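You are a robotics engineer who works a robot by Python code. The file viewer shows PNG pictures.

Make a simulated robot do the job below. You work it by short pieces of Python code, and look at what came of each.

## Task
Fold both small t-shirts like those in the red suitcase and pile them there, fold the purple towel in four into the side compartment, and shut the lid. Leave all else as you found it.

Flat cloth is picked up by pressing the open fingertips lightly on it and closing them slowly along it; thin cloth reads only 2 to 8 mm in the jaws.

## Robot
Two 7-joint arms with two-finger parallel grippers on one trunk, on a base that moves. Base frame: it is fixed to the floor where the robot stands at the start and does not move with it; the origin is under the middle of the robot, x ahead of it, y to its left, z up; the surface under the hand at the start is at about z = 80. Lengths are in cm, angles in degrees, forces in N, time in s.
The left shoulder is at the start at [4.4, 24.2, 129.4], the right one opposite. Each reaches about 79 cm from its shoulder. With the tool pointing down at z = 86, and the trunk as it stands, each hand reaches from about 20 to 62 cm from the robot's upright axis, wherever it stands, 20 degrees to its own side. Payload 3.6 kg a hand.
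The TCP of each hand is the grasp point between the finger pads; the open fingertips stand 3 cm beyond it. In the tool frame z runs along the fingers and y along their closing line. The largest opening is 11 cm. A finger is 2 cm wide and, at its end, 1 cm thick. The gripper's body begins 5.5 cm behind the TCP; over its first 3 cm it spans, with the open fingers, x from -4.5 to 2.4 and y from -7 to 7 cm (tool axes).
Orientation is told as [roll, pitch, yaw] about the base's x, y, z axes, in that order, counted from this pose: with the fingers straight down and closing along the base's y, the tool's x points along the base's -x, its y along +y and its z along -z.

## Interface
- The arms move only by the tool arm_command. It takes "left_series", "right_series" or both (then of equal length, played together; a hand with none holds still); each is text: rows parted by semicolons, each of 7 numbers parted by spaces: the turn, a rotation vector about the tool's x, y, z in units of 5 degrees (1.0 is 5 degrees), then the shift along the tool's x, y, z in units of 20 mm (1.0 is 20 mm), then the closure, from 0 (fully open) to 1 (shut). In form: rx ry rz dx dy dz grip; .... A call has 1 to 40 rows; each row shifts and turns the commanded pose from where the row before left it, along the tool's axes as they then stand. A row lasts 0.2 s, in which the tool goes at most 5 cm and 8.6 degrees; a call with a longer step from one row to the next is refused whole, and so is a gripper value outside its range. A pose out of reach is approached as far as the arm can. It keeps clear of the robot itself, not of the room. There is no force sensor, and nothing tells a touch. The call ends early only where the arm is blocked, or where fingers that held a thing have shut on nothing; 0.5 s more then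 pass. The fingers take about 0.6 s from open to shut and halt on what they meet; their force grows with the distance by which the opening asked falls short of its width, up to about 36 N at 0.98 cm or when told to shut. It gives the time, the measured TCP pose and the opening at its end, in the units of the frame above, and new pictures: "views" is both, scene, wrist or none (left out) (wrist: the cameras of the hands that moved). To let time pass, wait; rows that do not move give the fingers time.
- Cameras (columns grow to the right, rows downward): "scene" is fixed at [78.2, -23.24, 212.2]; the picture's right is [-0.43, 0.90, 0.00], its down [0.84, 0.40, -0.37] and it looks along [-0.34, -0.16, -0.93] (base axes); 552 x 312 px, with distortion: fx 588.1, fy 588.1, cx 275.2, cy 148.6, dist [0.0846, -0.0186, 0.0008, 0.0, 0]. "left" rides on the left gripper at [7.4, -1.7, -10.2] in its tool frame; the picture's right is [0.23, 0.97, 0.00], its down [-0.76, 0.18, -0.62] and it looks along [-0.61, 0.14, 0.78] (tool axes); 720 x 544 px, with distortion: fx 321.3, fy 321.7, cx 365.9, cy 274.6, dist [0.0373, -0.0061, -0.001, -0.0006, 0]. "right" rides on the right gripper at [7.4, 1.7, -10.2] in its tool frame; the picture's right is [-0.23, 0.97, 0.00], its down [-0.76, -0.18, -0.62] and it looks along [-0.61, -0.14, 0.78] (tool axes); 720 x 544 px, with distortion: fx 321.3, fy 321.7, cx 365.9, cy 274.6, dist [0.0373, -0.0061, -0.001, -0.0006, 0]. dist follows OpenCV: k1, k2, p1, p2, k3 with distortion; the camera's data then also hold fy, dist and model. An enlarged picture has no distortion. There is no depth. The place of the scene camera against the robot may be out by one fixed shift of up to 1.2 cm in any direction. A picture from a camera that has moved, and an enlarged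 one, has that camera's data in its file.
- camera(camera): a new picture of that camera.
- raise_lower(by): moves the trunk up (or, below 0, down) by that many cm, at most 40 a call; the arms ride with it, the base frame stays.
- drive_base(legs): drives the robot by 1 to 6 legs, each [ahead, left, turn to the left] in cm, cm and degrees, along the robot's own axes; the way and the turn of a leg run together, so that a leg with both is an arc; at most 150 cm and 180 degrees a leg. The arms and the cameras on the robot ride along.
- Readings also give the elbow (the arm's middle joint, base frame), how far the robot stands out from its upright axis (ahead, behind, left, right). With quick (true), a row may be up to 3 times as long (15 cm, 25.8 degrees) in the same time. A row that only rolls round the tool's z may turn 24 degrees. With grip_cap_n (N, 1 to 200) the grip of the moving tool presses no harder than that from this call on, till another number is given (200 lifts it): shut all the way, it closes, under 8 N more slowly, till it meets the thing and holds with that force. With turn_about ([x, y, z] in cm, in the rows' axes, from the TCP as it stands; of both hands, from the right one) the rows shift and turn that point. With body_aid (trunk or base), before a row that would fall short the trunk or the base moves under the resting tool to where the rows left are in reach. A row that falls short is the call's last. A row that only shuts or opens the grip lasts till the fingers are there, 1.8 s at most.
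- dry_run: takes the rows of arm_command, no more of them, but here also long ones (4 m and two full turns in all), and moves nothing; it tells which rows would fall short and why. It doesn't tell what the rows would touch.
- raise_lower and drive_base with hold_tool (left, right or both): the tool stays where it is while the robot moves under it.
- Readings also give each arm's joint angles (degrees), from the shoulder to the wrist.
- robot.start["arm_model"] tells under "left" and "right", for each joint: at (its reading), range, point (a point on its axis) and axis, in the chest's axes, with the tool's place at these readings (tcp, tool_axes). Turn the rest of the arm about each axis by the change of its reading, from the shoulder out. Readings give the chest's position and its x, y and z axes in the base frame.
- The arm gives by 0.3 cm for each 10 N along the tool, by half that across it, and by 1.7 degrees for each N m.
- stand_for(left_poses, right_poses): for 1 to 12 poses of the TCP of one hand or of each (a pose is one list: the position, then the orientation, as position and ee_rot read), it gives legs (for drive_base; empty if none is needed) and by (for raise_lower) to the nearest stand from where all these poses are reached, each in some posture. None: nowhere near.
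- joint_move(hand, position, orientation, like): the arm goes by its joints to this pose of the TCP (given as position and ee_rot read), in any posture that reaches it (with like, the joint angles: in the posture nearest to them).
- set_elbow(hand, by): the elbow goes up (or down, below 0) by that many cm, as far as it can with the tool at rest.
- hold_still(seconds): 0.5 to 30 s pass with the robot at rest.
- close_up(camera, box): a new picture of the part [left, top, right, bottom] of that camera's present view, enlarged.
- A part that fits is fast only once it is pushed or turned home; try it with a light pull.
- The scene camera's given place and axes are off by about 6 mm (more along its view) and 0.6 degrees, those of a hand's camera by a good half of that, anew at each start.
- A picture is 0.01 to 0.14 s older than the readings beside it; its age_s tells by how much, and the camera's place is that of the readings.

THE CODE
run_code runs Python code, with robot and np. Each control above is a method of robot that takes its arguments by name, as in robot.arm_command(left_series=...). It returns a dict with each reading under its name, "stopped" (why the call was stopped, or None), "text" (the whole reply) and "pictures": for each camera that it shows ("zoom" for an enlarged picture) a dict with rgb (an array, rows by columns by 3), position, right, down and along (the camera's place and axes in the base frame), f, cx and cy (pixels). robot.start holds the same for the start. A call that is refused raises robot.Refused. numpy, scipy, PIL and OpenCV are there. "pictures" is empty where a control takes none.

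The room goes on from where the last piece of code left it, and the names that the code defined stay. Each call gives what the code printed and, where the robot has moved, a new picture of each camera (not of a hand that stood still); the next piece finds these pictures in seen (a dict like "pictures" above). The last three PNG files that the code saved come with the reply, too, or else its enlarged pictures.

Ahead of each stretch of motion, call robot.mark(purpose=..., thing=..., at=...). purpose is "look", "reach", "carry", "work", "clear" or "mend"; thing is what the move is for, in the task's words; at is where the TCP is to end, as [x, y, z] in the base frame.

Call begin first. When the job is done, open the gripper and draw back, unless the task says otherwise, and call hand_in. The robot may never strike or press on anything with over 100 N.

Request:
begin()

```text
The code runs in /workdir/runs/start0.
t: 0.0
left_position: [35.23, -1.17, 121.62]
left_ee_rot: [-0.1, 0.0, 0.5]
left_grip_width: 11.01
left_joint angles: [121.6, 11.4, -97.9, 104.6, 146.0, -98.1, 119.8]
left_elbow: [32.18, 27.5, 143.5]
right_position: [30.19, -34.28, 121.39]
right_ee_rot: [0.0, -0.2, 0.0]
right_grip_width: 11.01
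right_joint angles: [158.1, 78.8, -134.1, 132.3, 151.4, -120.0, 91.1]
right_elbow: [9.8, -54.4, 135.81]
trunk travel left (down, up): [-40.8, 35.5]
robot x, y, heading: [0.01, -0.29, -0.1]
stands out: [41.0, 27.0, 33.0, 62.0]
chest position: [2.5, -0.03, 129.49]
chest axes: [[0.9977, 0.0, -0.0685], [0.0, 1.0, 0.0002], [0.0685, -0.0002, 0.9977]]
at 0 s; pictures: scene, right, left
```

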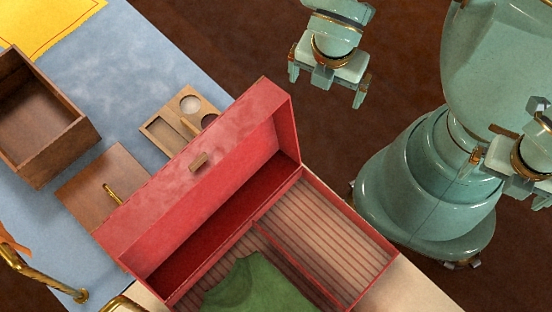

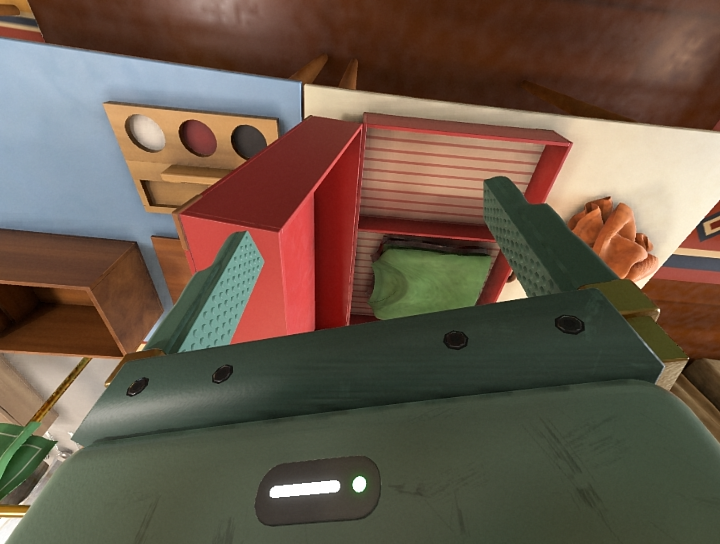

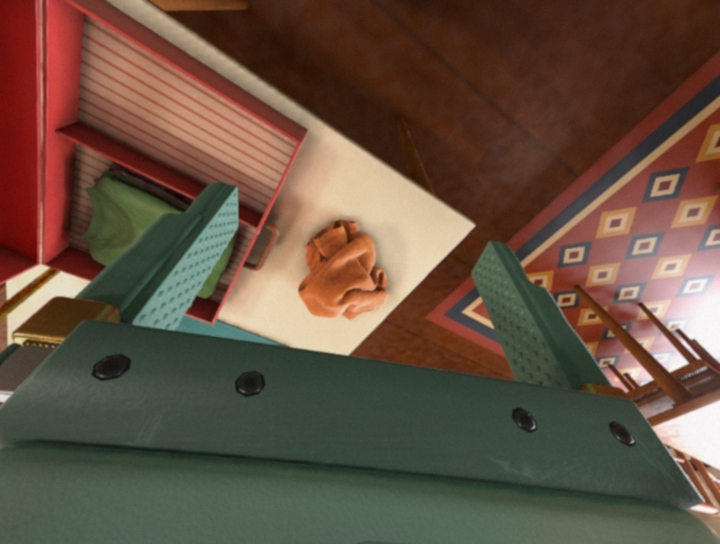

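```python
import json
s=robot.start
print(s.keys())
for k,v in s['pictures'].items():
    print(k,{a:(b if a!='rgb' else b.shape) for a,b in v.items()})
print(json.dumps(s['arm_model'],default=str))
print(s['text'])
from PIL import Image
for k,v in s['pictures'].items():
    im=Image.fromarray(v['rgb']); im=im.resize((im.width*2,im.height*2),Image.LANCZOS); im.save(f'{k}0.png')
```

```text
dict_keys(['stopped', 'text', 't', 'left_position', 'left_ee_rot', 'left_grip_width', 'left_joint angles', 'left_elbow', 'right_position', 'right_ee_rot', 'right_grip_width', 'right_joint angles', 'right_elbow', 'trunk travel left (down, up)', 'robot x, y, heading', 'stands out', 'chest position', 'chest axes', 'pictures', 'arm_model'])
scene {'position': array([ 78.2 , -23.24, 212.2 ]), 'right': array([-0.4257,  0.9049,  0.    ]), 'down': array([ 0.8397,  0.3951, -0.3725]), 'along': array([-0.337 , -0.1586, -0.928 ]), 'f': 588.1, 'cx': 275.2, 'cy': 148.6, 'fy': 588.1, 'dist': array([ 0.0846, -0.0186,  0.0008,  0.    ,  0.    ]), 'model': 'radial', 'age_s': 0.112, 'rgb': (312, 552, 3)}
right {'position': array([ 22.87, -32.5 , 131.53]), 'right': array([2.272e-01, 9.739e-01, 9.000e-04]), 'down': array([ 0.7594, -0.1777,  0.626 ]), 'along': array([ 0.6097, -0.1415, -0.7799]), 'f': 321.3, 'cx': 365.9, 'cy': 274.6, 'fy': 321.7, 'dist': array([ 0.0373, -0.0061, -0.001 , -0.0006,  0.    ]), 'model': 'radial', 'age_s': 0.119, 'rgb': (544, 720, 3)}
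left {'position': array([ 27.9 ,  -2.9 , 131.73]), 'right': array([-2.355e-01,  9.719e-01, -2.000e-04]), 'down': array([0.7603, 0.1843, 0.623 ]), 'along': array([ 0.6054,  0.1466, -0.7823]), 'f': 321.3, 'cx': 365.9, 'cy': 274.6, 'fy': 321.7, 'dist': array([ 0.0373, -0.0061, -0.001 , -0.0006,  0.    ]), 'model': 'radial', 'age_s': 0.137, 'rgb': (544, 720, 3)}
{"left": {"at": [121.64, 11.45, -97.86, 104.56, 145.97, -98.1, 119.81], "range": [[-66.0, 170.0], [-23.0, 147.0], [-147.0, 147.0], [2.0, 144.0], [-164.0, 164.0], [-164.0, 164.0], [-172.0, 172.0]], "point": [[1.95, 17.39, 0.02], [1.95, 24.2, 0.02], [9.76, 26.05, 4.83], [28.67, 27.56, 16.03], [31.4, 18.29, 16.17], [31.83, -1.09, 13.39], [32.2, -1.1, 7.9]], "axis": [[0.0, -1.0, 0.0002], [-0.5249, 0.0002, 0.8512], [-0.8342, -0.1985, -0.5144], [0.4969, 0.1338, -0.8574], [-0.0216, 0.9896, 0.1419], [-0.7878, 0.4242, 0.4465], [-0.0686, 0.0014, 0.9976]], "slides": [false, false, false, false, false, false, false], "tcp": [33.13, -1.12, -5.57], "tool_axes": [[-0.9976, -0.0093, -0.0686], [-0.0092, 1.0, -0.0021], [0.0686, -0.0014, -0.9976]]}, "right": {"at": [158.06, 78.85, -134.14, 132.32, 151.4, -120.0, 91.14], "range": [[-66.0, 170.0], [-23.0, 147.0], [-147.0, 147.0], [2.0, 144.0], [-164.0, 164.0], [-164.0, 164.0], [-172.0, 172.0]], "point": [[1.95, -17.34, 0.03], [1.95, -24.15, 0.03], [2.62, -33.33, 1.71], [6.85, -54.35, 6.78], [14.54, -49.16, 9.5], [26.75, -34.21, 12.83], [27.15, -34.22, 7.34]], "axis": [[0.0, -1.0, 0.0002], [0.9277, -0.0001, -0.3733], [0.0722, -0.9811, 0.1796], [-0.4107, 0.1349, 0.9017], [0.6234, 0.7632, 0.1697], [0.8998, 0.0173, -0.4359], [0.0727, -0.001, -0.9974]], "slides": [false, false, false, false, false, false, false], "tcp": [28.13, -34.23, -6.12], "tool_axes": [[-0.9974, -0.0006, -0.0727], [-0.0006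, 1.0, -0.0011], [0.0727, -0.001, -0.9974]]}}
t: 0.0
left_position: [35.23, -1.17, 121.62]
left_ee_rot: [-0.1, 0.0, 0.5]
left_grip_width: 11.01
left_joint angles: [121.6, 11.4, -97.9, 104.6, 146.0, -98.1, 119.8]
left_elbow: [32.18, 27.5, 143.5]
right_position: [30.19, -34.28, 121.39]
right_ee_rot: [0.0, -0.2, 0.0]
right_grip_width: 11.01
right_joint angles: [158.1, 78.8, -134.1, 132.3, 151.4, -120.0, 91.1]
right_elbow: [9.8, -54.4, 135.81]
trunk travel left (down, up): [-40.8, 35.5]
robot x, y, heading: [0.01, -0.29, -0.1]
stands out: [41.0, 27.0, 33.0, 62.0]
chest position: [2.5, -0.03, 129.49]
chest axes: [[0.9977, 0.0, -0.0685], [0.0, 1.0, 0.0002], [0.0685, -0.0002, 0.9977]]
at 0 s; pictures: scene0.png, right0.png, left0.png
```

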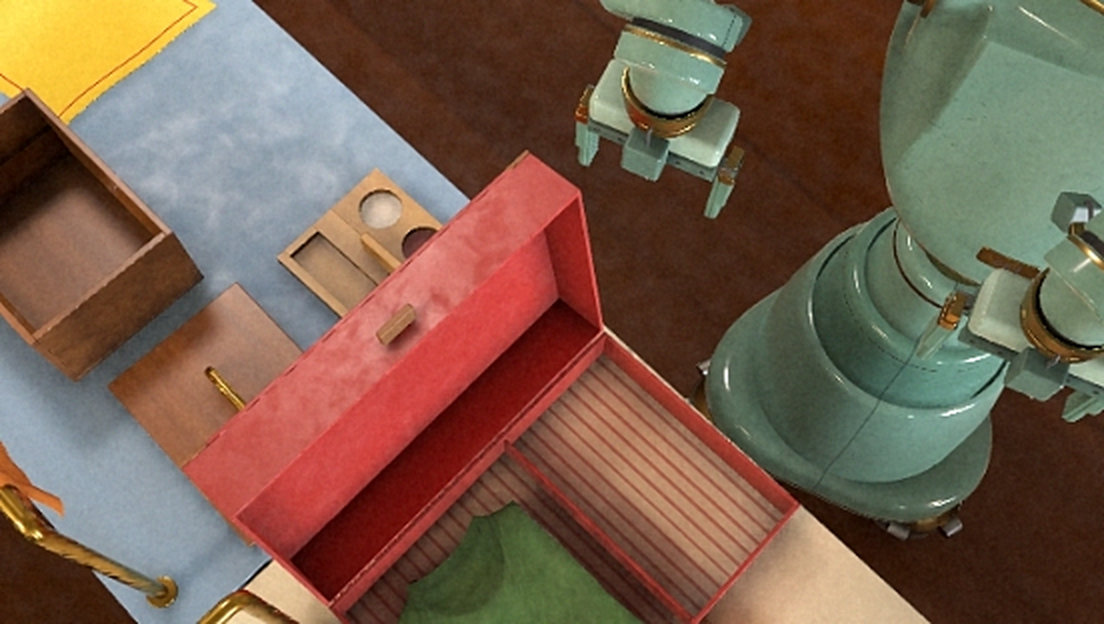

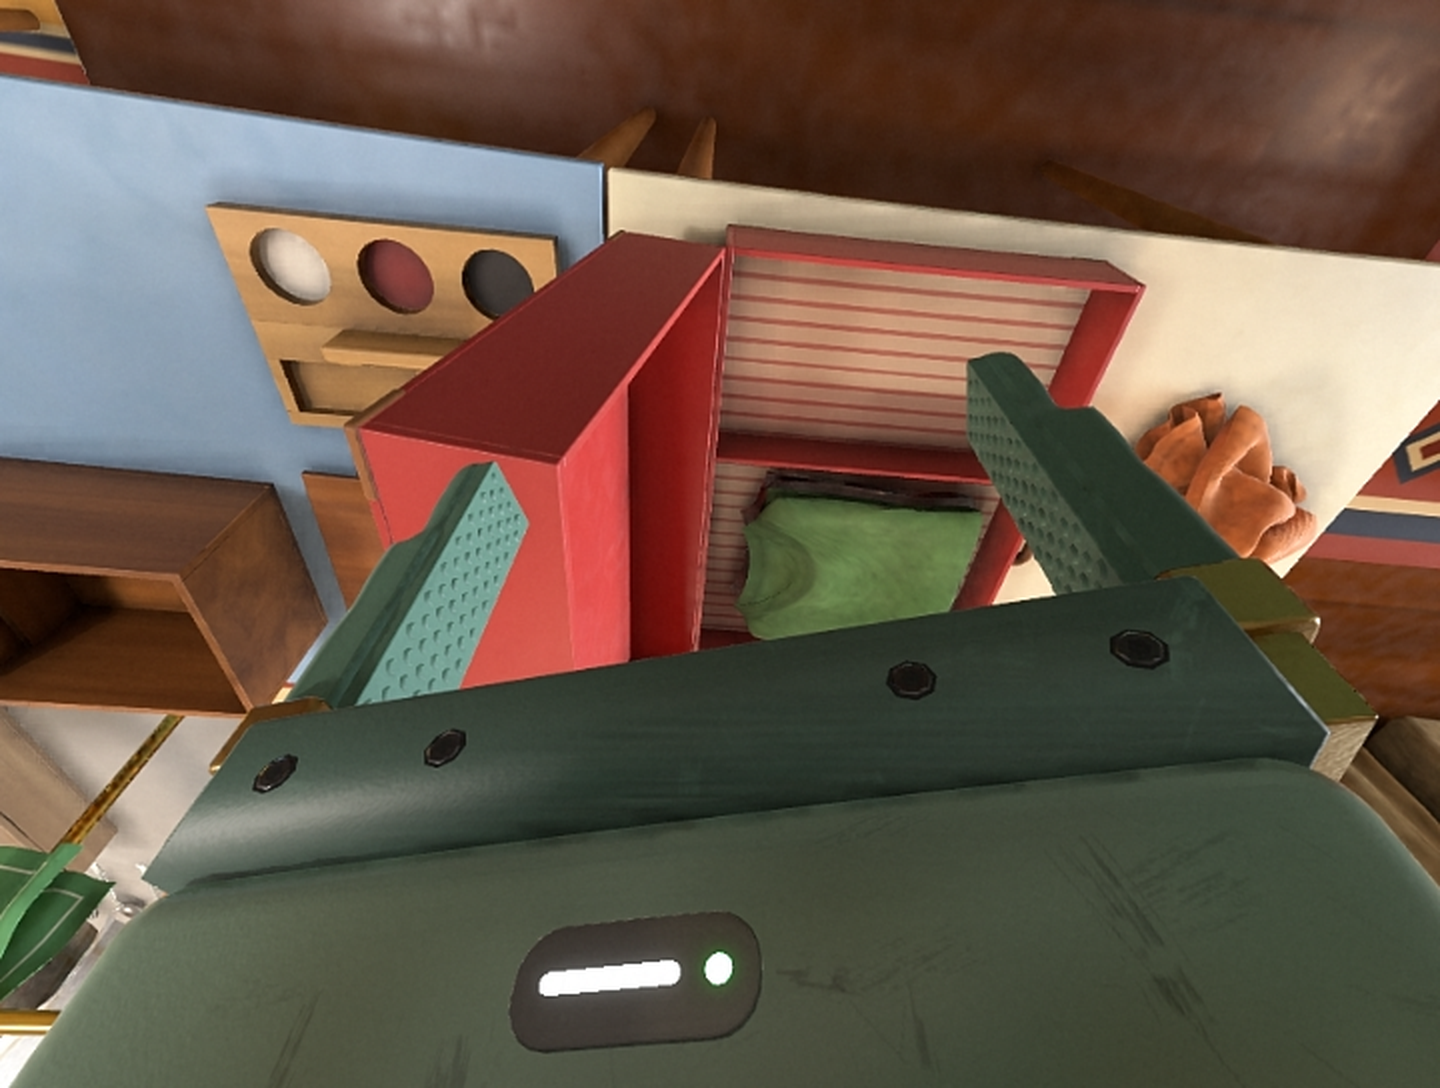

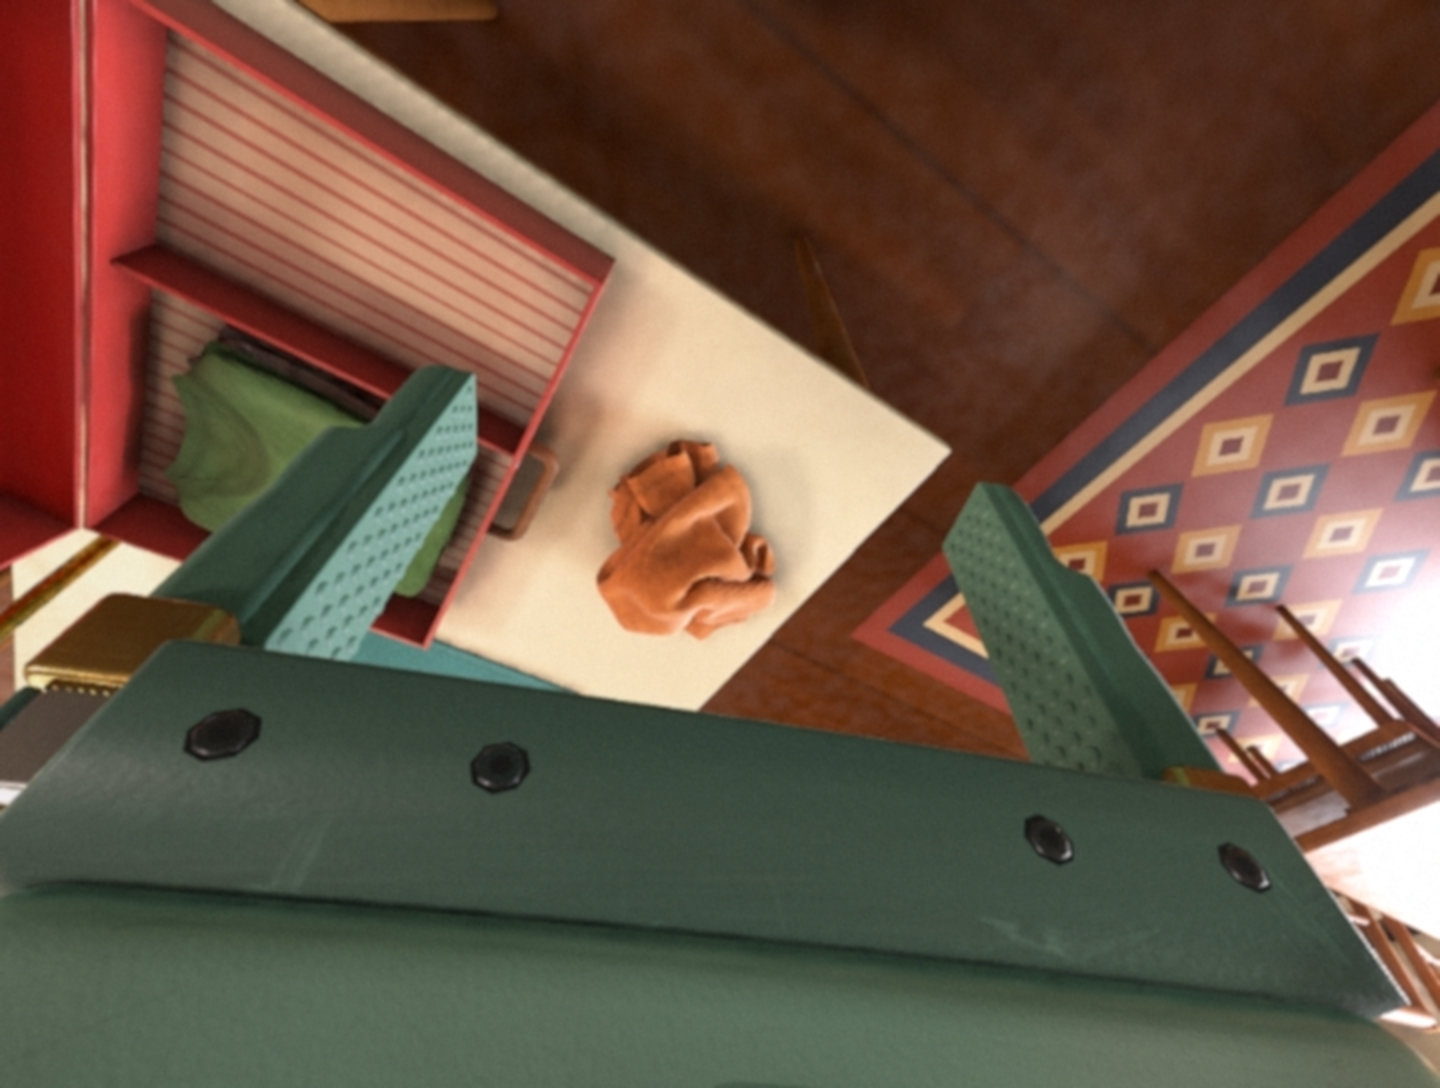

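```python
import cv2
from PIL import Image, ImageDraw
from scipy.spatial.transform import Rotation as Rot
def cam_mats(p):
    K=np.array([[p['f'],0,p['cx']],[0,p.get('fy',p['f']),p['cy']],[0,0,1.]])
    d=np.array(p.get('dist',np.zeros(5)),float) if p.get('dist',None) is not None else np.zeros(5)
    R=np.array([p['right'],p['down'],p['along']],float)
    return K,d,R,np.array(p['position'],float)
def proj(p,P):
    K,d,R,c=cam_mats(p); P=np.atleast_2d(np.array(P,float))
    Q=(P-c)@R.T
    z=np.maximum(Q[:,2],1e-3)
    x=Q[:,0]/z;y=Q[:,1]/z;r2=x*x+y*y
    rad=1+d[0]*r2+d[1]*r2**2+d[4]*r2**3
    xd=x*rad+2*d[2]*x*y+d[3]*(r2+2*x*x); yd=y*rad+d[2]*(r2+2*y*y)+2*d[3]*x*y
    uv=np.stack([K[0,0]*xd+K[0,2],K[1,1]*yd+K[1,2]],1)
    uv[(Q[:,2]<=0.01)|(r2>3.0)]=-1e4
    return uv
def ray(p,uv):
    K,d,R,c=cam_mats(p)
    n=cv2.undistortPoints(np.array(uv,float).reshape(-1,1,2),K,d).reshape(-1,2)
    v=np.c_[n,np.ones(len(n))]@R
    return c,v/np.linalg.norm(v,axis=1,keepdims=True)
def onz(p,uv,z):
    c,v=ray(p,uv); t=(z-c[2])/v[:,2]
    r=c+v*t[:,None]
    return r[0] if len(r)==1 else r
def tri(*obs):
    A=np.zeros((3,3));b=np.zeros(3);L=[]
    for p,uv in obs:
        c,v=ray(p,uv);v=v[0];M=np.eye(3)-np.outer(v,v);A+=M;b+=M@c;L.append((M,c))
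    X=np.linalg.solve(A,b)
    return X,[round(float(np.linalg.norm(M@(X-c))),2) for M,c in L]
def ortho(p,z,xr,yr,s=8,grid=10,name=None):
    # picture: up = +x, left = +y
    xs=np.arange(xr[1],xr[0],-1/s); ys=np.arange(yr[1],yr[0],-1/s)
    X,Y=np.meshgrid(xs,ys,indexing='ij')
    uv=proj(p,np.c_[X.ravel(),Y.ravel(),np.full(X.size,z)]).astype(np.float32)
    im=cv2.remap(p['rgb'],uv[:,0].reshape(X.shape),uv[:,1].reshape(X.shape),cv2.INTER_CUBIC)
    im=Image.fromarray(im);dr=ImageDraw.Draw(im,'RGBA')
    if grid:
        for x in np.arange(np.ceil(xr[0]/grid)*grid,xr[1]+.01,grid):
            r=(xr[1]-x)*s;dr.line([(0,r),(im.width,r)],fill=(255,255,255,70));dr.text((2,r+1),f'x{x:.0f}',fill=(0,255,255,255))
        for y in np.arange(np.ceil(yr[0]/grid)*grid,yr[1]+.01,grid):
            c=(yr[1]-y)*s;dr.line([(c,0),(c,im.height)],fill=(255,255,255,70));dr.text((c+2,2),f'y{y:.0f}',fill=(0,255,255,255))
    if name: im.save(name)
    return im
P0=robot.start['pictures']
ortho(P0['scene'],80,(0,110),(-110,40),7,name='o1.png')
ortho(P0['left'],80,(10,130),(-70,60),7,name='o2.png')
ortho(P0['right'],80,(10,130),(-110,40),7,name='o3.png')
```

```text
at 0 s; pictures: o1.png, o2.png, o3.png
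```

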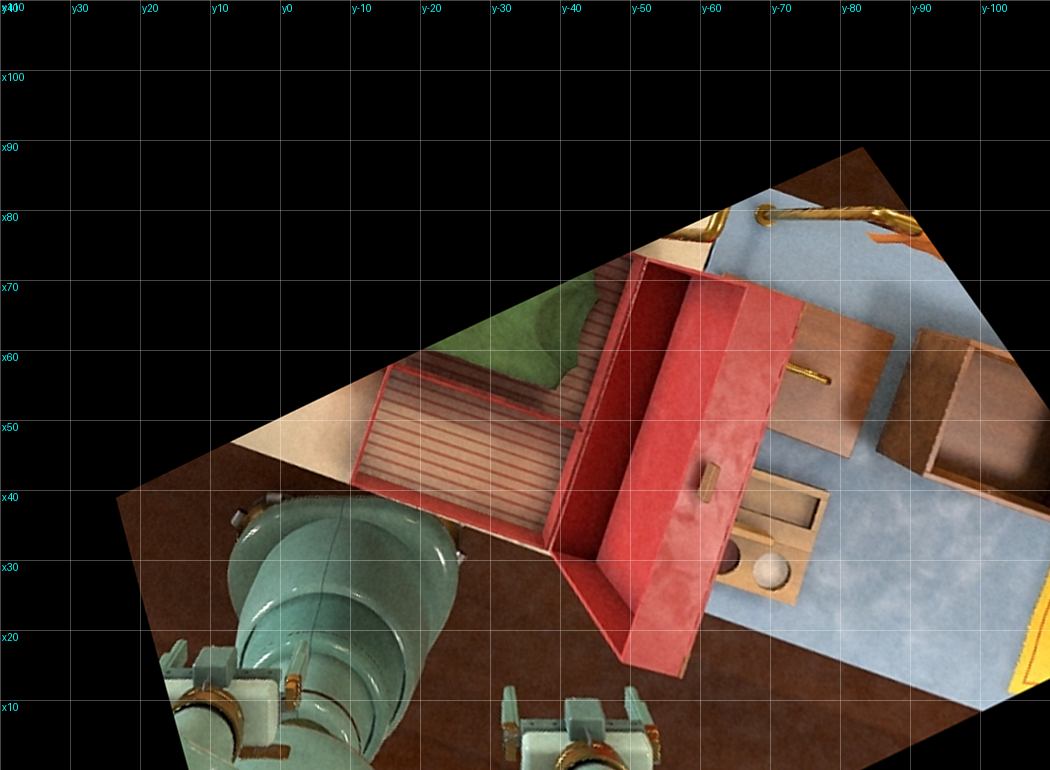

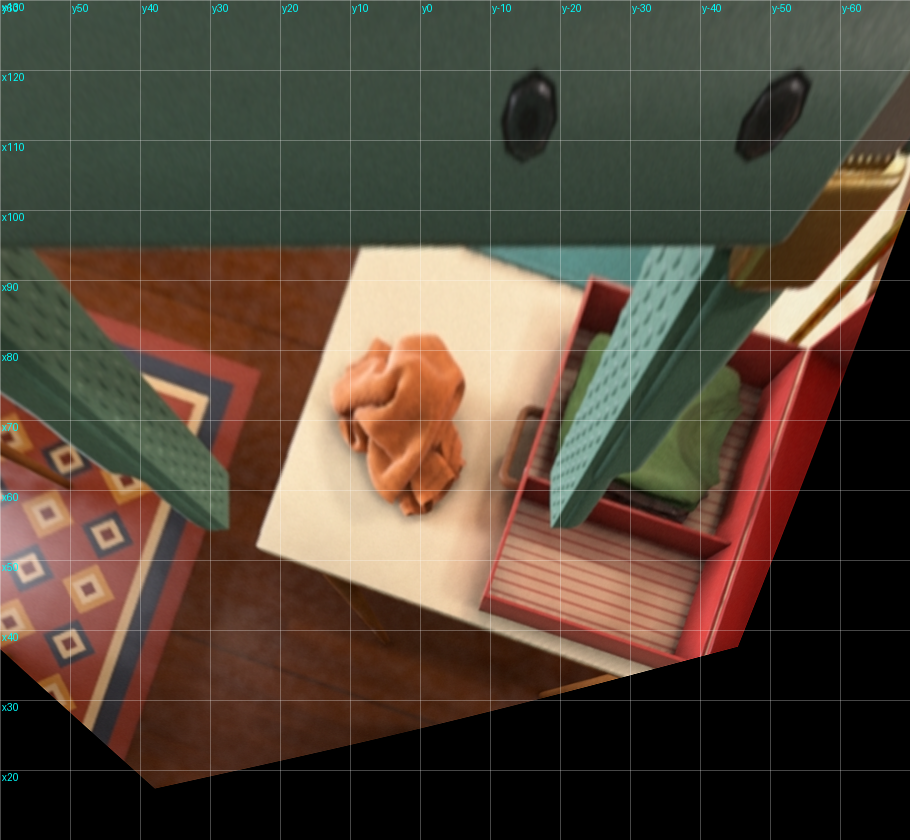

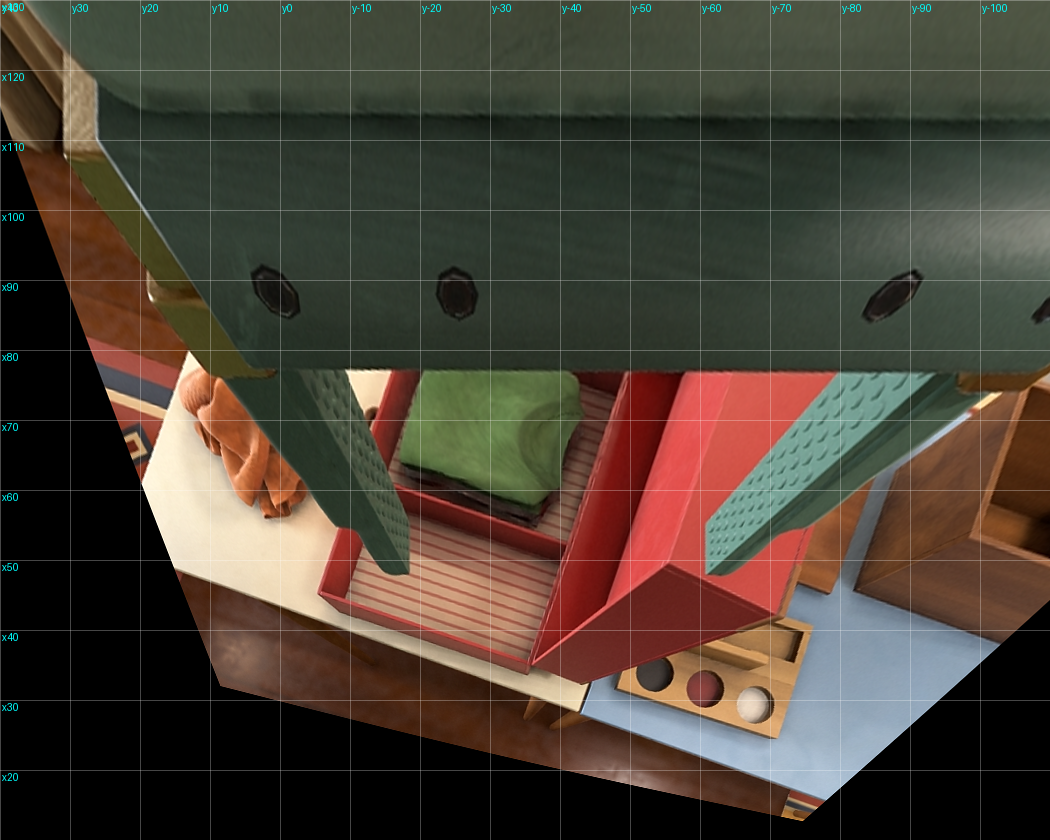

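```python
ortho(P0['left'],0,(-20,260),(-60,260),3,grid=20,name='o1.png')
z=robot.close_up(camera='right',box=[340,200,540,350]); Image.fromarray(z['pictures']['zoom']['rgb']).save('z1.png')
print({a:(b if a!='rgb' else b.shape) for a,b in z['pictures']['zoom'].items()})
z=robot.close_up(camera='left',box=[200,190,420,370]); Image.fromarray(z['pictures']['zoom']['rgb']).save('z2.png')
```

```text
{'position': array([ 22.87, -32.5 , 131.53]), 'right': array([2.272e-01, 9.739e-01, 9.000e-04]), 'down': array([ 0.7594, -0.1777,  0.626 ]), 'along': array([ 0.6097, -0.1415, -0.7799]), 'f': 1166.1, 'cx': 93.8, 'cy': 271.4, 'age_s': 0.119, 'rgb': (546, 720, 3)}
at 0 s; pictures: o1.png, z1.png, z2.png
```

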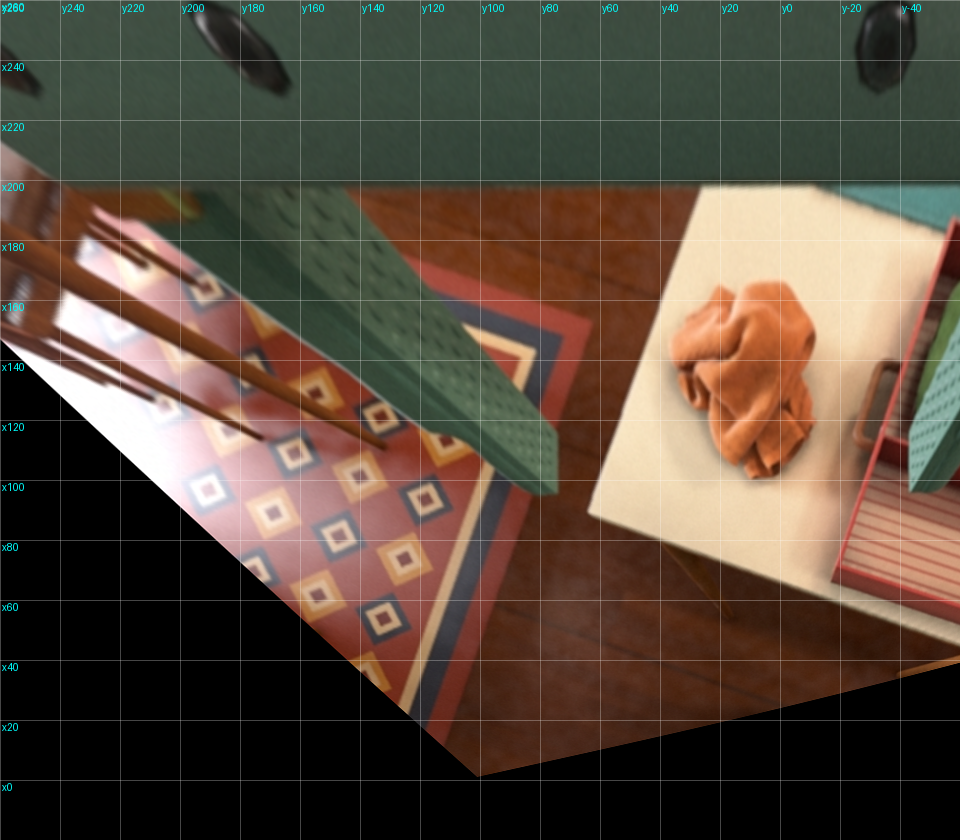

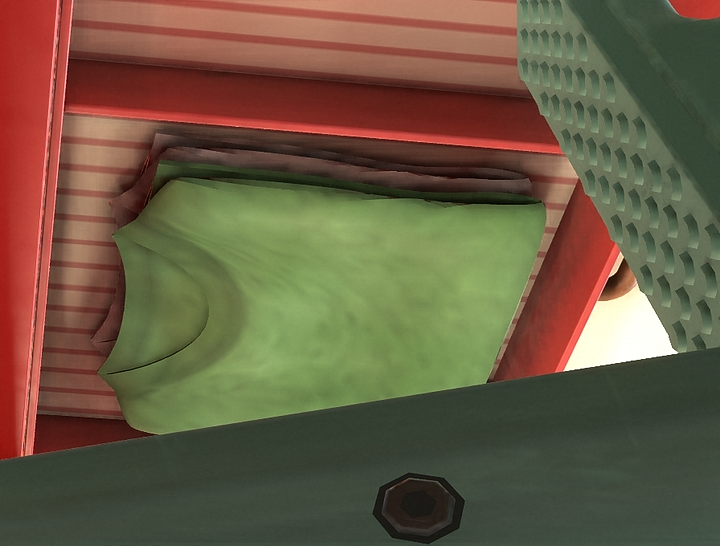

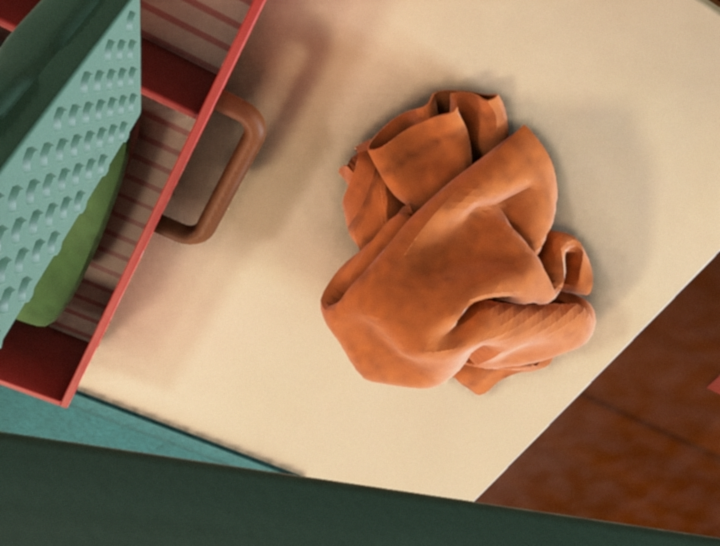

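```python
R0=np.diag([-1.,1,-1])
def RM(rpy): return Rot.from_euler('xyz',rpy,degrees=True).as_matrix()@R0
def RPY(R): return Rot.from_matrix(R@R0.T).as_euler('xyz',degrees=True)
ST={'last':robot.start,'grip':{'left':0.,'right':0.}}
def upd(r):
    if 'left_position' in r: ST['last']=r
    return r
def pose(h):
    r=ST['last']; return np.array(r[h+'_position'],float),RM(r[h+'_ee_rot'])
def brief(r):
    print('t',r.get('t'),'stopped',r.get('stopped'))
    for h in('left','right'):
        print(' ',h,r[h+'_position'],r[h+'_ee_rot'],'w',r[h+'_grip_width'],'elb',r[h+'_elbow'],'q',r[h+'_joint angles'])
    print('  base',r['robot x, y, heading'],'chest',r['chest position'],'out',r['stands out'],'trunk',r['trunk travel left (down, up)'])
def torows(p,R,seq):
    out=[]
    for (p1,R1,g) in seq:
        d=R.T@(p1-p)/2.0; rv=np.degrees(Rot.from_matrix(R.T@R1).as_rotvec())/5
        out.append(' '.join(f'{v:.4f}' for v in [*rv,*d,min(1,max(0,g))])); p,R=p1,R1
    return ';'.join(out)
def seg(a,b,n):
    (p0,Ra,g0),(p1,Rb,g1)=a,b
    rv=Rot.from_matrix(Ra.T@Rb).as_rotvec()
    return [(p0+(p1-p0)*k/n,Ra@Rot.from_rotvec(rv*k/n).as_matrix(),g0+(g1-g0)*k/n) for k in range(1,n+1)]
def nsteps(a,b,v=4.0,w=7.5):
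    return max(1,int(np.ceil(max(np.linalg.norm(b[0]-a[0])/v,np.degrees(Rot.from_matrix(a[1].T@b[1]).magnitude())/w)-1e-6)))
def cur(h):
    p,R=pose(h); return (p,R,ST['grip'][h])
a=cur('left'); b=(np.array([37,0,124.]),RM([0,-30,-15]),0)
seq=seg(a,b,nsteps(a,b))
robot.mark(purpose='look',thing='purple towel and t-shirts',at=list(b[0]))
r=upd(robot.arm_command(left_series=torows(a[0],a[1],seq),views='wrist')); brief(r)
L1=r['pictures']['left']
ortho(L1,80,(40,200),(-100,60),6,name='o1.png')
```

```text
t 1.5 stopped None
  left [36.97, -0.0, 124.06] [-0.2, -30.0, -14.9] w 11.01 elb [30.81, 31.0, 144.9] q [124.9, 17.9, -94.8, 123.2, 115.1, -93.5, 120.6]
  right [30.16, -34.29, 121.38] [0.0, -0.2, 0.0] w 11.01 elb [9.8, -54.41, 135.71] q [158.1, 78.9, -134.1, 132.3, 151.4, -120.1, 91.2]
  base [0.01, -0.29, -0.1] chest [2.49, -0.02, 129.49] out [40.0, 27.0, 37.0, 62.0] trunk [-40.8, 35.5]
at 2 s; pictures: scene, left, o1.png
```

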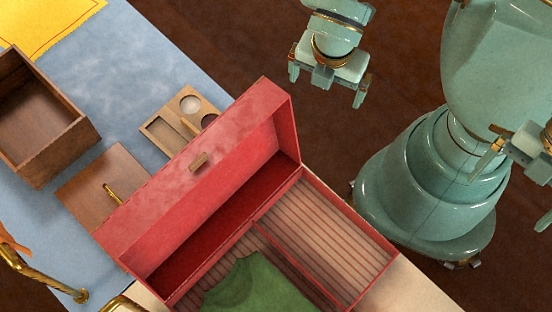

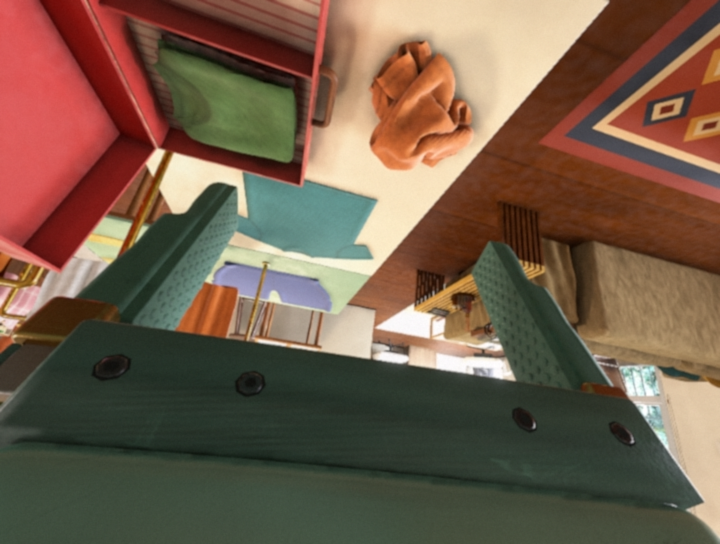

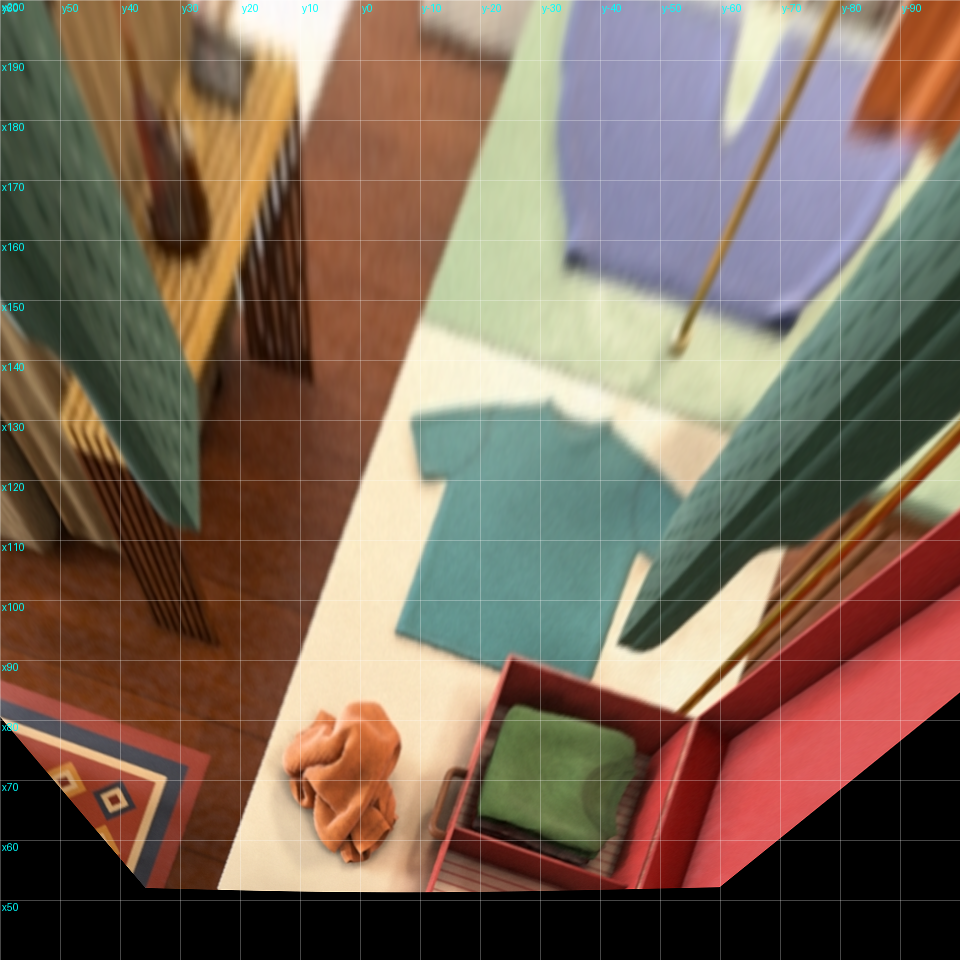

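```python
def zoom(cam,box,name,rot=True):
    z=robot.close_up(camera=cam,box=box)['pictures']['zoom']
    im=Image.fromarray(z['rgb'])
    if rot: im=im.rotate(180)
    im.save(name); return z
Z1=zoom('left',[0,140,240,380],'z1.png')
Z2=zoom('left',[170,160,410,370],'z2.png')
Z3=zoom('left',[380,150,720,420],'z3.png')
```

```text
at 2 s; pictures: z1.png, z2.png, z3.png
```

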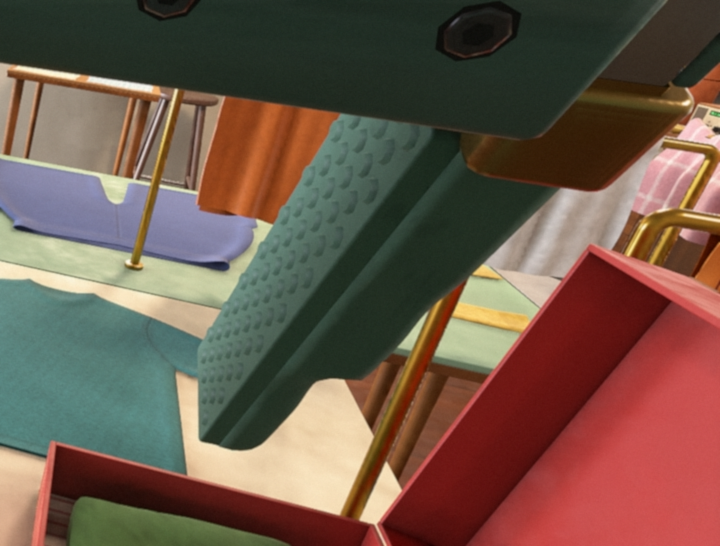

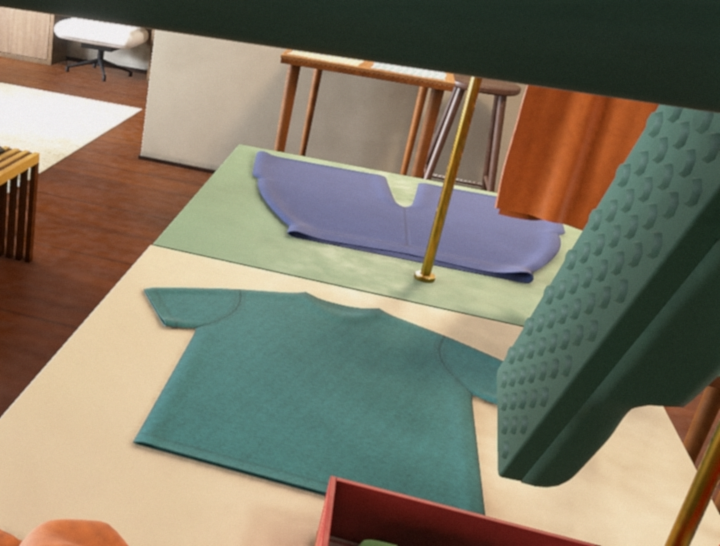

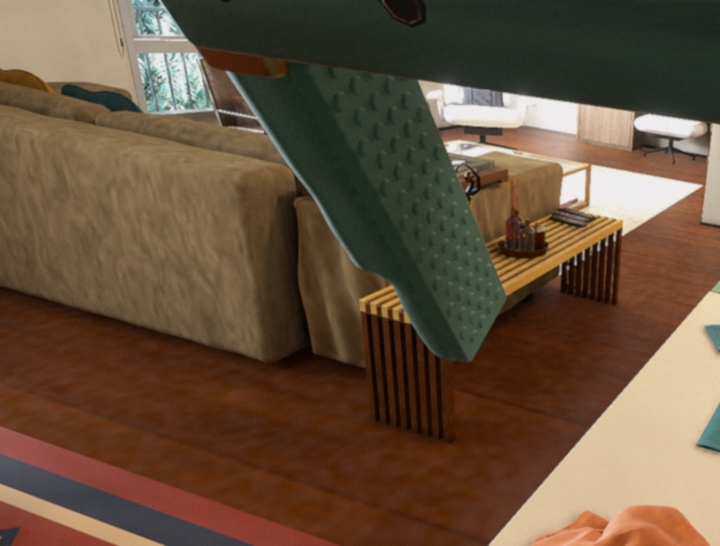

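```python
ortho(L1,0,(40,360),(-60,260),3,grid=20,name='o1.png')
for x,pit in [(55,0),(62,0),(66,0),(70,0),(75,0),(80,0),(90,0),(75,-30),(80,-30),(85,-30),(90,-30),(100,-30),(90,-45)]:
    r=robot.stand_for(left_poses=[[x,20,83,0,pit,0]],right_poses=[[x,-20,83,0,pit,0]])
    print(x,pit,{k:v for k,v in r.items() if k not in('pictures','text')})
print(r['text'])
a=cur('left')
for x in (65,75,85):
    b=(np.array([x,20,83.]),RM([0,0,0]),0)
    r=robot.dry_run(left_series=torows(a[0],a[1],[b])); print(r['text'])
```

```text
55 0 {'stopped': None, 'legs': [], 'by': -20.0}
62 0 {'stopped': None, 'legs': [], 'by': -30.0}
66 0 {'stopped': None, 'legs': [[15.0, 0.0, 0.0]], 'by': -10.0}
70 0 {'stopped': None, 'legs': [[7.5, 0.0, 0.0]], 'by': -30.0}
75 0 {'stopped': None, 'legs': [[15.0, 0.0, 0.0]], 'by': -30.0}
80 0 {'stopped': None, 'legs': [[22.5, 0.0, 0.0]], 'by': -20.0}
90 0 {'stopped': None, 'legs': [[60.0, 45.0, 0.0], [0.0, 0.0, -15.0]], 'by': -20.0}
75 -30 {'stopped': None, 'legs': [], 'by': -40.0}
80 -30 {'stopped': None, 'legs': [[7.5, 0.0, 0.0]], 'by': -30.0}
85 -30 {'stopped': None, 'legs': [[15.0, 0.0, 0.0]], 'by': -30.0}
90 -30 {'stopped': None, 'legs': [[30.0, 0.0, 0.0]], 'by': -10.0}
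100 -30 {'stopped': None, 'legs': [[60.0, 45.0, 0.0], [0.0, 0.0, -15.0]], 'by': -20.0}
90 -45 {'stopped': None, 'legs': [[15.0, 0.0, 0.0]], 'by': -30.0}
legs: [[15.0, 0.0, 0.0]]
by: -30.0
left hand would fall short: row 1 (row 1: the arm is stretched; short by 6.8 cm and 4.0 degrees; the last pose is in reach with the trunk moved by -20.0 cm; with body_aid the robot looks for a place from which the rows are in reach)
left hand would fall short: row 1 (row 1: the arm is stretched; short by 16.4 cm and 9.0 degrees; the last pose is in reach with the trunk moved by -30.0 cm; with body_aid the robot looks for a place from which the rows are in reach)
left hand would fall short: row 1 (row 1: the arm is stretched; short by 25.8 cm and 13.0 degrees; no clear posture reaches the last pose from here; it does with the base 20.0 cm ahead and 0.0 to the left and the trunk moved by -30.0; with body_aid the robot looks for a place from which the rows are in reach)
at 2 s; pictures: scene, o1.png
```

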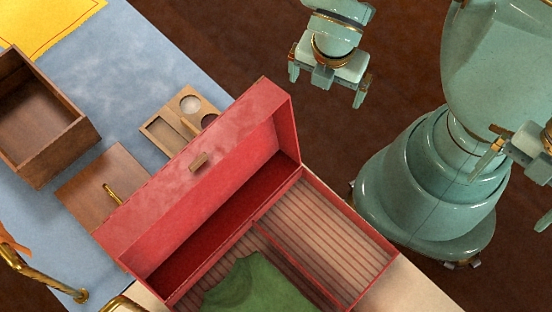

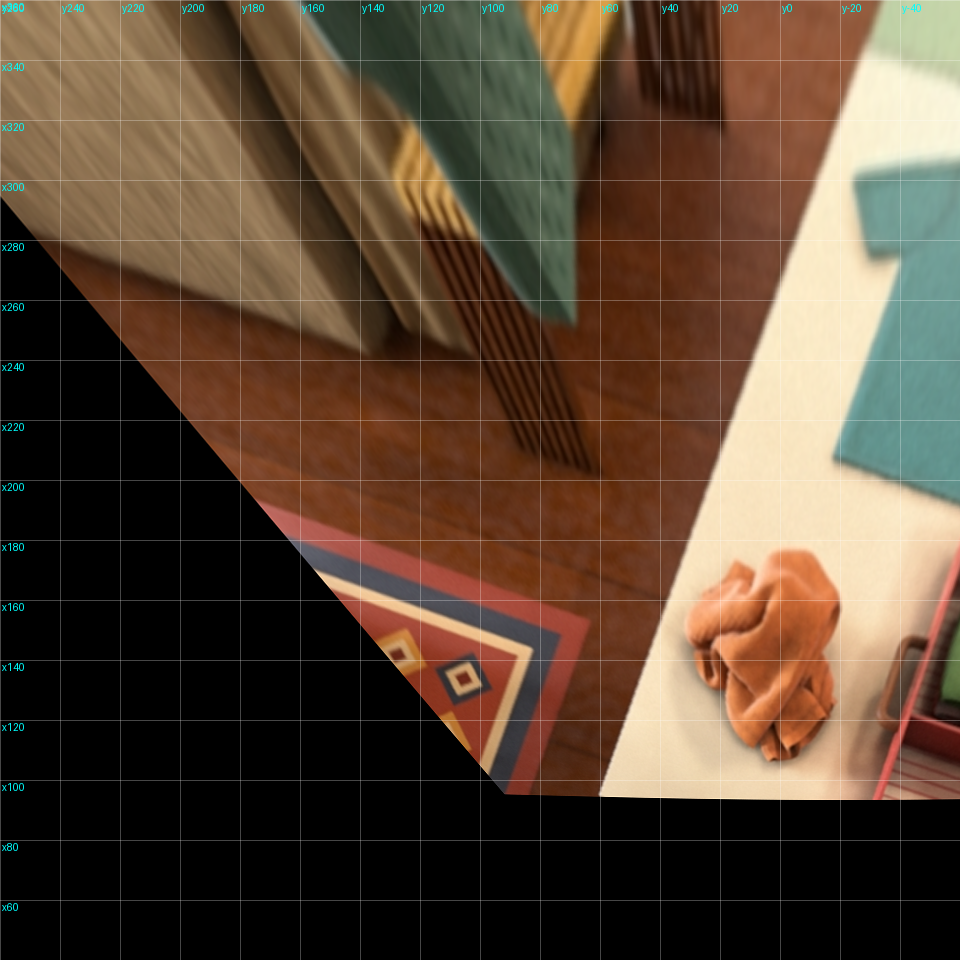

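```python
robot.mark(purpose='reach',thing='teal small t-shirt',at=[115,2,124])
r=upd(robot.drive_base(legs=[[7.0,38.9,-19.2],[0,64.4,-90],[4,68,0]])); brief(r); print(r['text'])
L2=robot.camera(camera='left')['pictures']['left']; R2=robot.camera(camera='right')['pictures']['right']
```

```text
t 11.9 stopped None
  left [113.84, -3.42, 124.01] [0.0, -29.8, -127.3] w 11.01 elb [144.81, -9.41, 144.89] q [124.8, 17.8, -94.9, 123.1, 115.2, -93.5, 120.4]
  right [84.7, 15.87, 121.36] [0.0, -0.2, -112.2] w 11.01 elb [73.79, 42.31, 135.69] q [158.1, 78.9, -134.1, 132.3, 151.4, -120.1, 91.2]
  base [128.02, 30.91, -112.0] chest [126.92, 28.5, 129.46] out [41.0, 28.0, 37.0, 62.0] trunk [-40.8, 35.5]
t: 11.9
left_position: [113.84, -3.42, 124.01]
left_ee_rot: [0.0, -29.8, -127.3]
left_grip_width: 11.01
left_joint angles: [124.8, 17.8, -94.9, 123.1, 115.2, -93.5, 120.4]
left_elbow: [144.81, -9.41, 144.89]
right_position: [84.7, 15.87, 121.36]
right_ee_rot: [0.0, -0.2, -112.2]
right_grip_width: 11.01
right_joint angles: [158.1, 78.9, -134.1, 132.3, 151.4, -120.1, 91.2]
right_elbow: [73.79, 42.31, 135.69]
trunk travel left (down, up): [-40.8, 35.5]
robot x, y, heading: [128.02, 30.91, -112.0]
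stands out: [41.0, 28.0, 37.0, 62.0]
chest position: [126.92, 28.5, 129.46]
chest axes: [[-0.3777, -0.9234, -0.0684], [0.9256, -0.3785, -0.0003], [-0.0256, -0.0634, 0.9977]]
cut short: leg 2
at 12 s; pictures: scene, right, left
```

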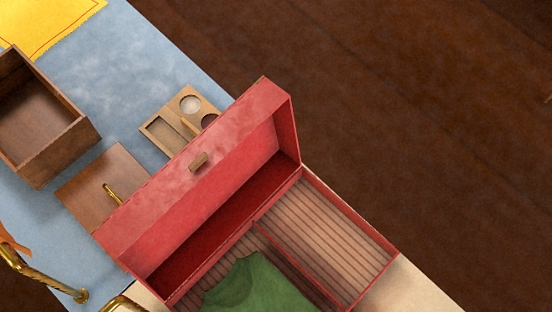

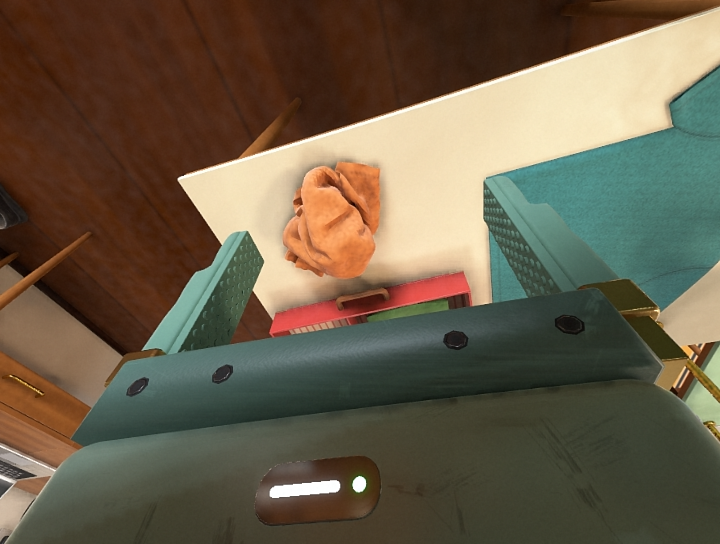

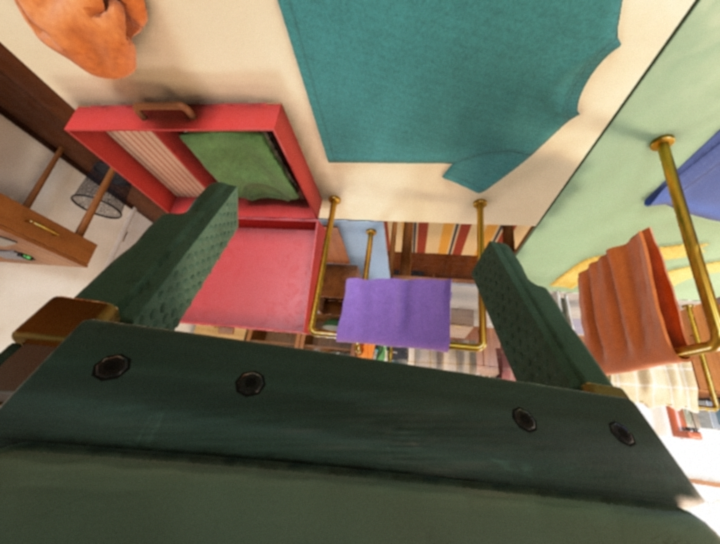

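```python
def crop(p,box,name,k=4,rot=False):
    im=Image.fromarray(p['rgb']).crop(box); im=im.resize((im.width*k,im.height*k),Image.BICUBIC)
    dr=ImageDraw.Draw(im,'RGBA')
    for x in range((box[0]//20+1)*20,box[2],20):
        dr.line([((x-box[0]+.5)*k,0),((x-box[0]+.5)*k,im.height)],fill=(255,255,255,50)); dr.text(((x-box[0]+.5)*k+2,2),str(x),fill=(0,255,255,255))
    for y in range((box[1]//20+1)*20,box[3],20):
        dr.line([(0,(y-box[1]+.5)*k),(im.width,(y-box[1]+.5)*k)],fill=(255,255,255,50)); dr.text((2,(y-box[1]+.5)*k+2),str(y),fill=(0,255,255,255))
    im.save(name)
print('corner',tri((P0['left'],(475.5,225.5)),(R2,(178,180)),(L1,(609,1))))
print('hem near corner L1',onz(L1,(378,199),80))
print('sleeve',tri((L1,(372,259)),(R2,(670,103))))
print('far table corner',tri((L1,(374,275)),(L2,(699,0))))
print('suit corner near',tri((P0['left'],(307,130)),(P0['right'],(572,143)),(P0['scene'],(399,252)),(L2,(65,127)),(R2,(270,334))))
print('suit corner far',tri((P0['left'],(214,323)),(L1,(303,186)),(L2,(271,130)),(R2,(470,290))))
ortho(L2,80,(30,160),(-90,40),7,name='o1.png')
ortho(R2,80,(30,160),(-90,40),7,name='o2.png')
crop(L2,(260,140,560,370),'c1.png')
```

```text
corner (array([51.7587138 , 23.08173173, 80.63077451]), [0.14, 0.64, 0.51])
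hem near corner L1 [94.3191991 -5.5042126 80.       ]
sleeve (array([114.12689948,  -6.80892819,  87.46579912]), [0.39, 0.39])
far table corner (array([131.52627027, -12.70549248,  91.10825114]), [7.33, 7.33])
suit corner near (array([42.15172488, -8.98586256, 85.82091043]), [1.45, 0.7, 1.62, 0.13, 0.17])
suit corner far (array([ 82.01878557, -21.30790812,  86.84738818]), [0.1, 0.47, 0.64, 0.09])
at 12 s; pictures: o1.png, o2.png, c1.png
```

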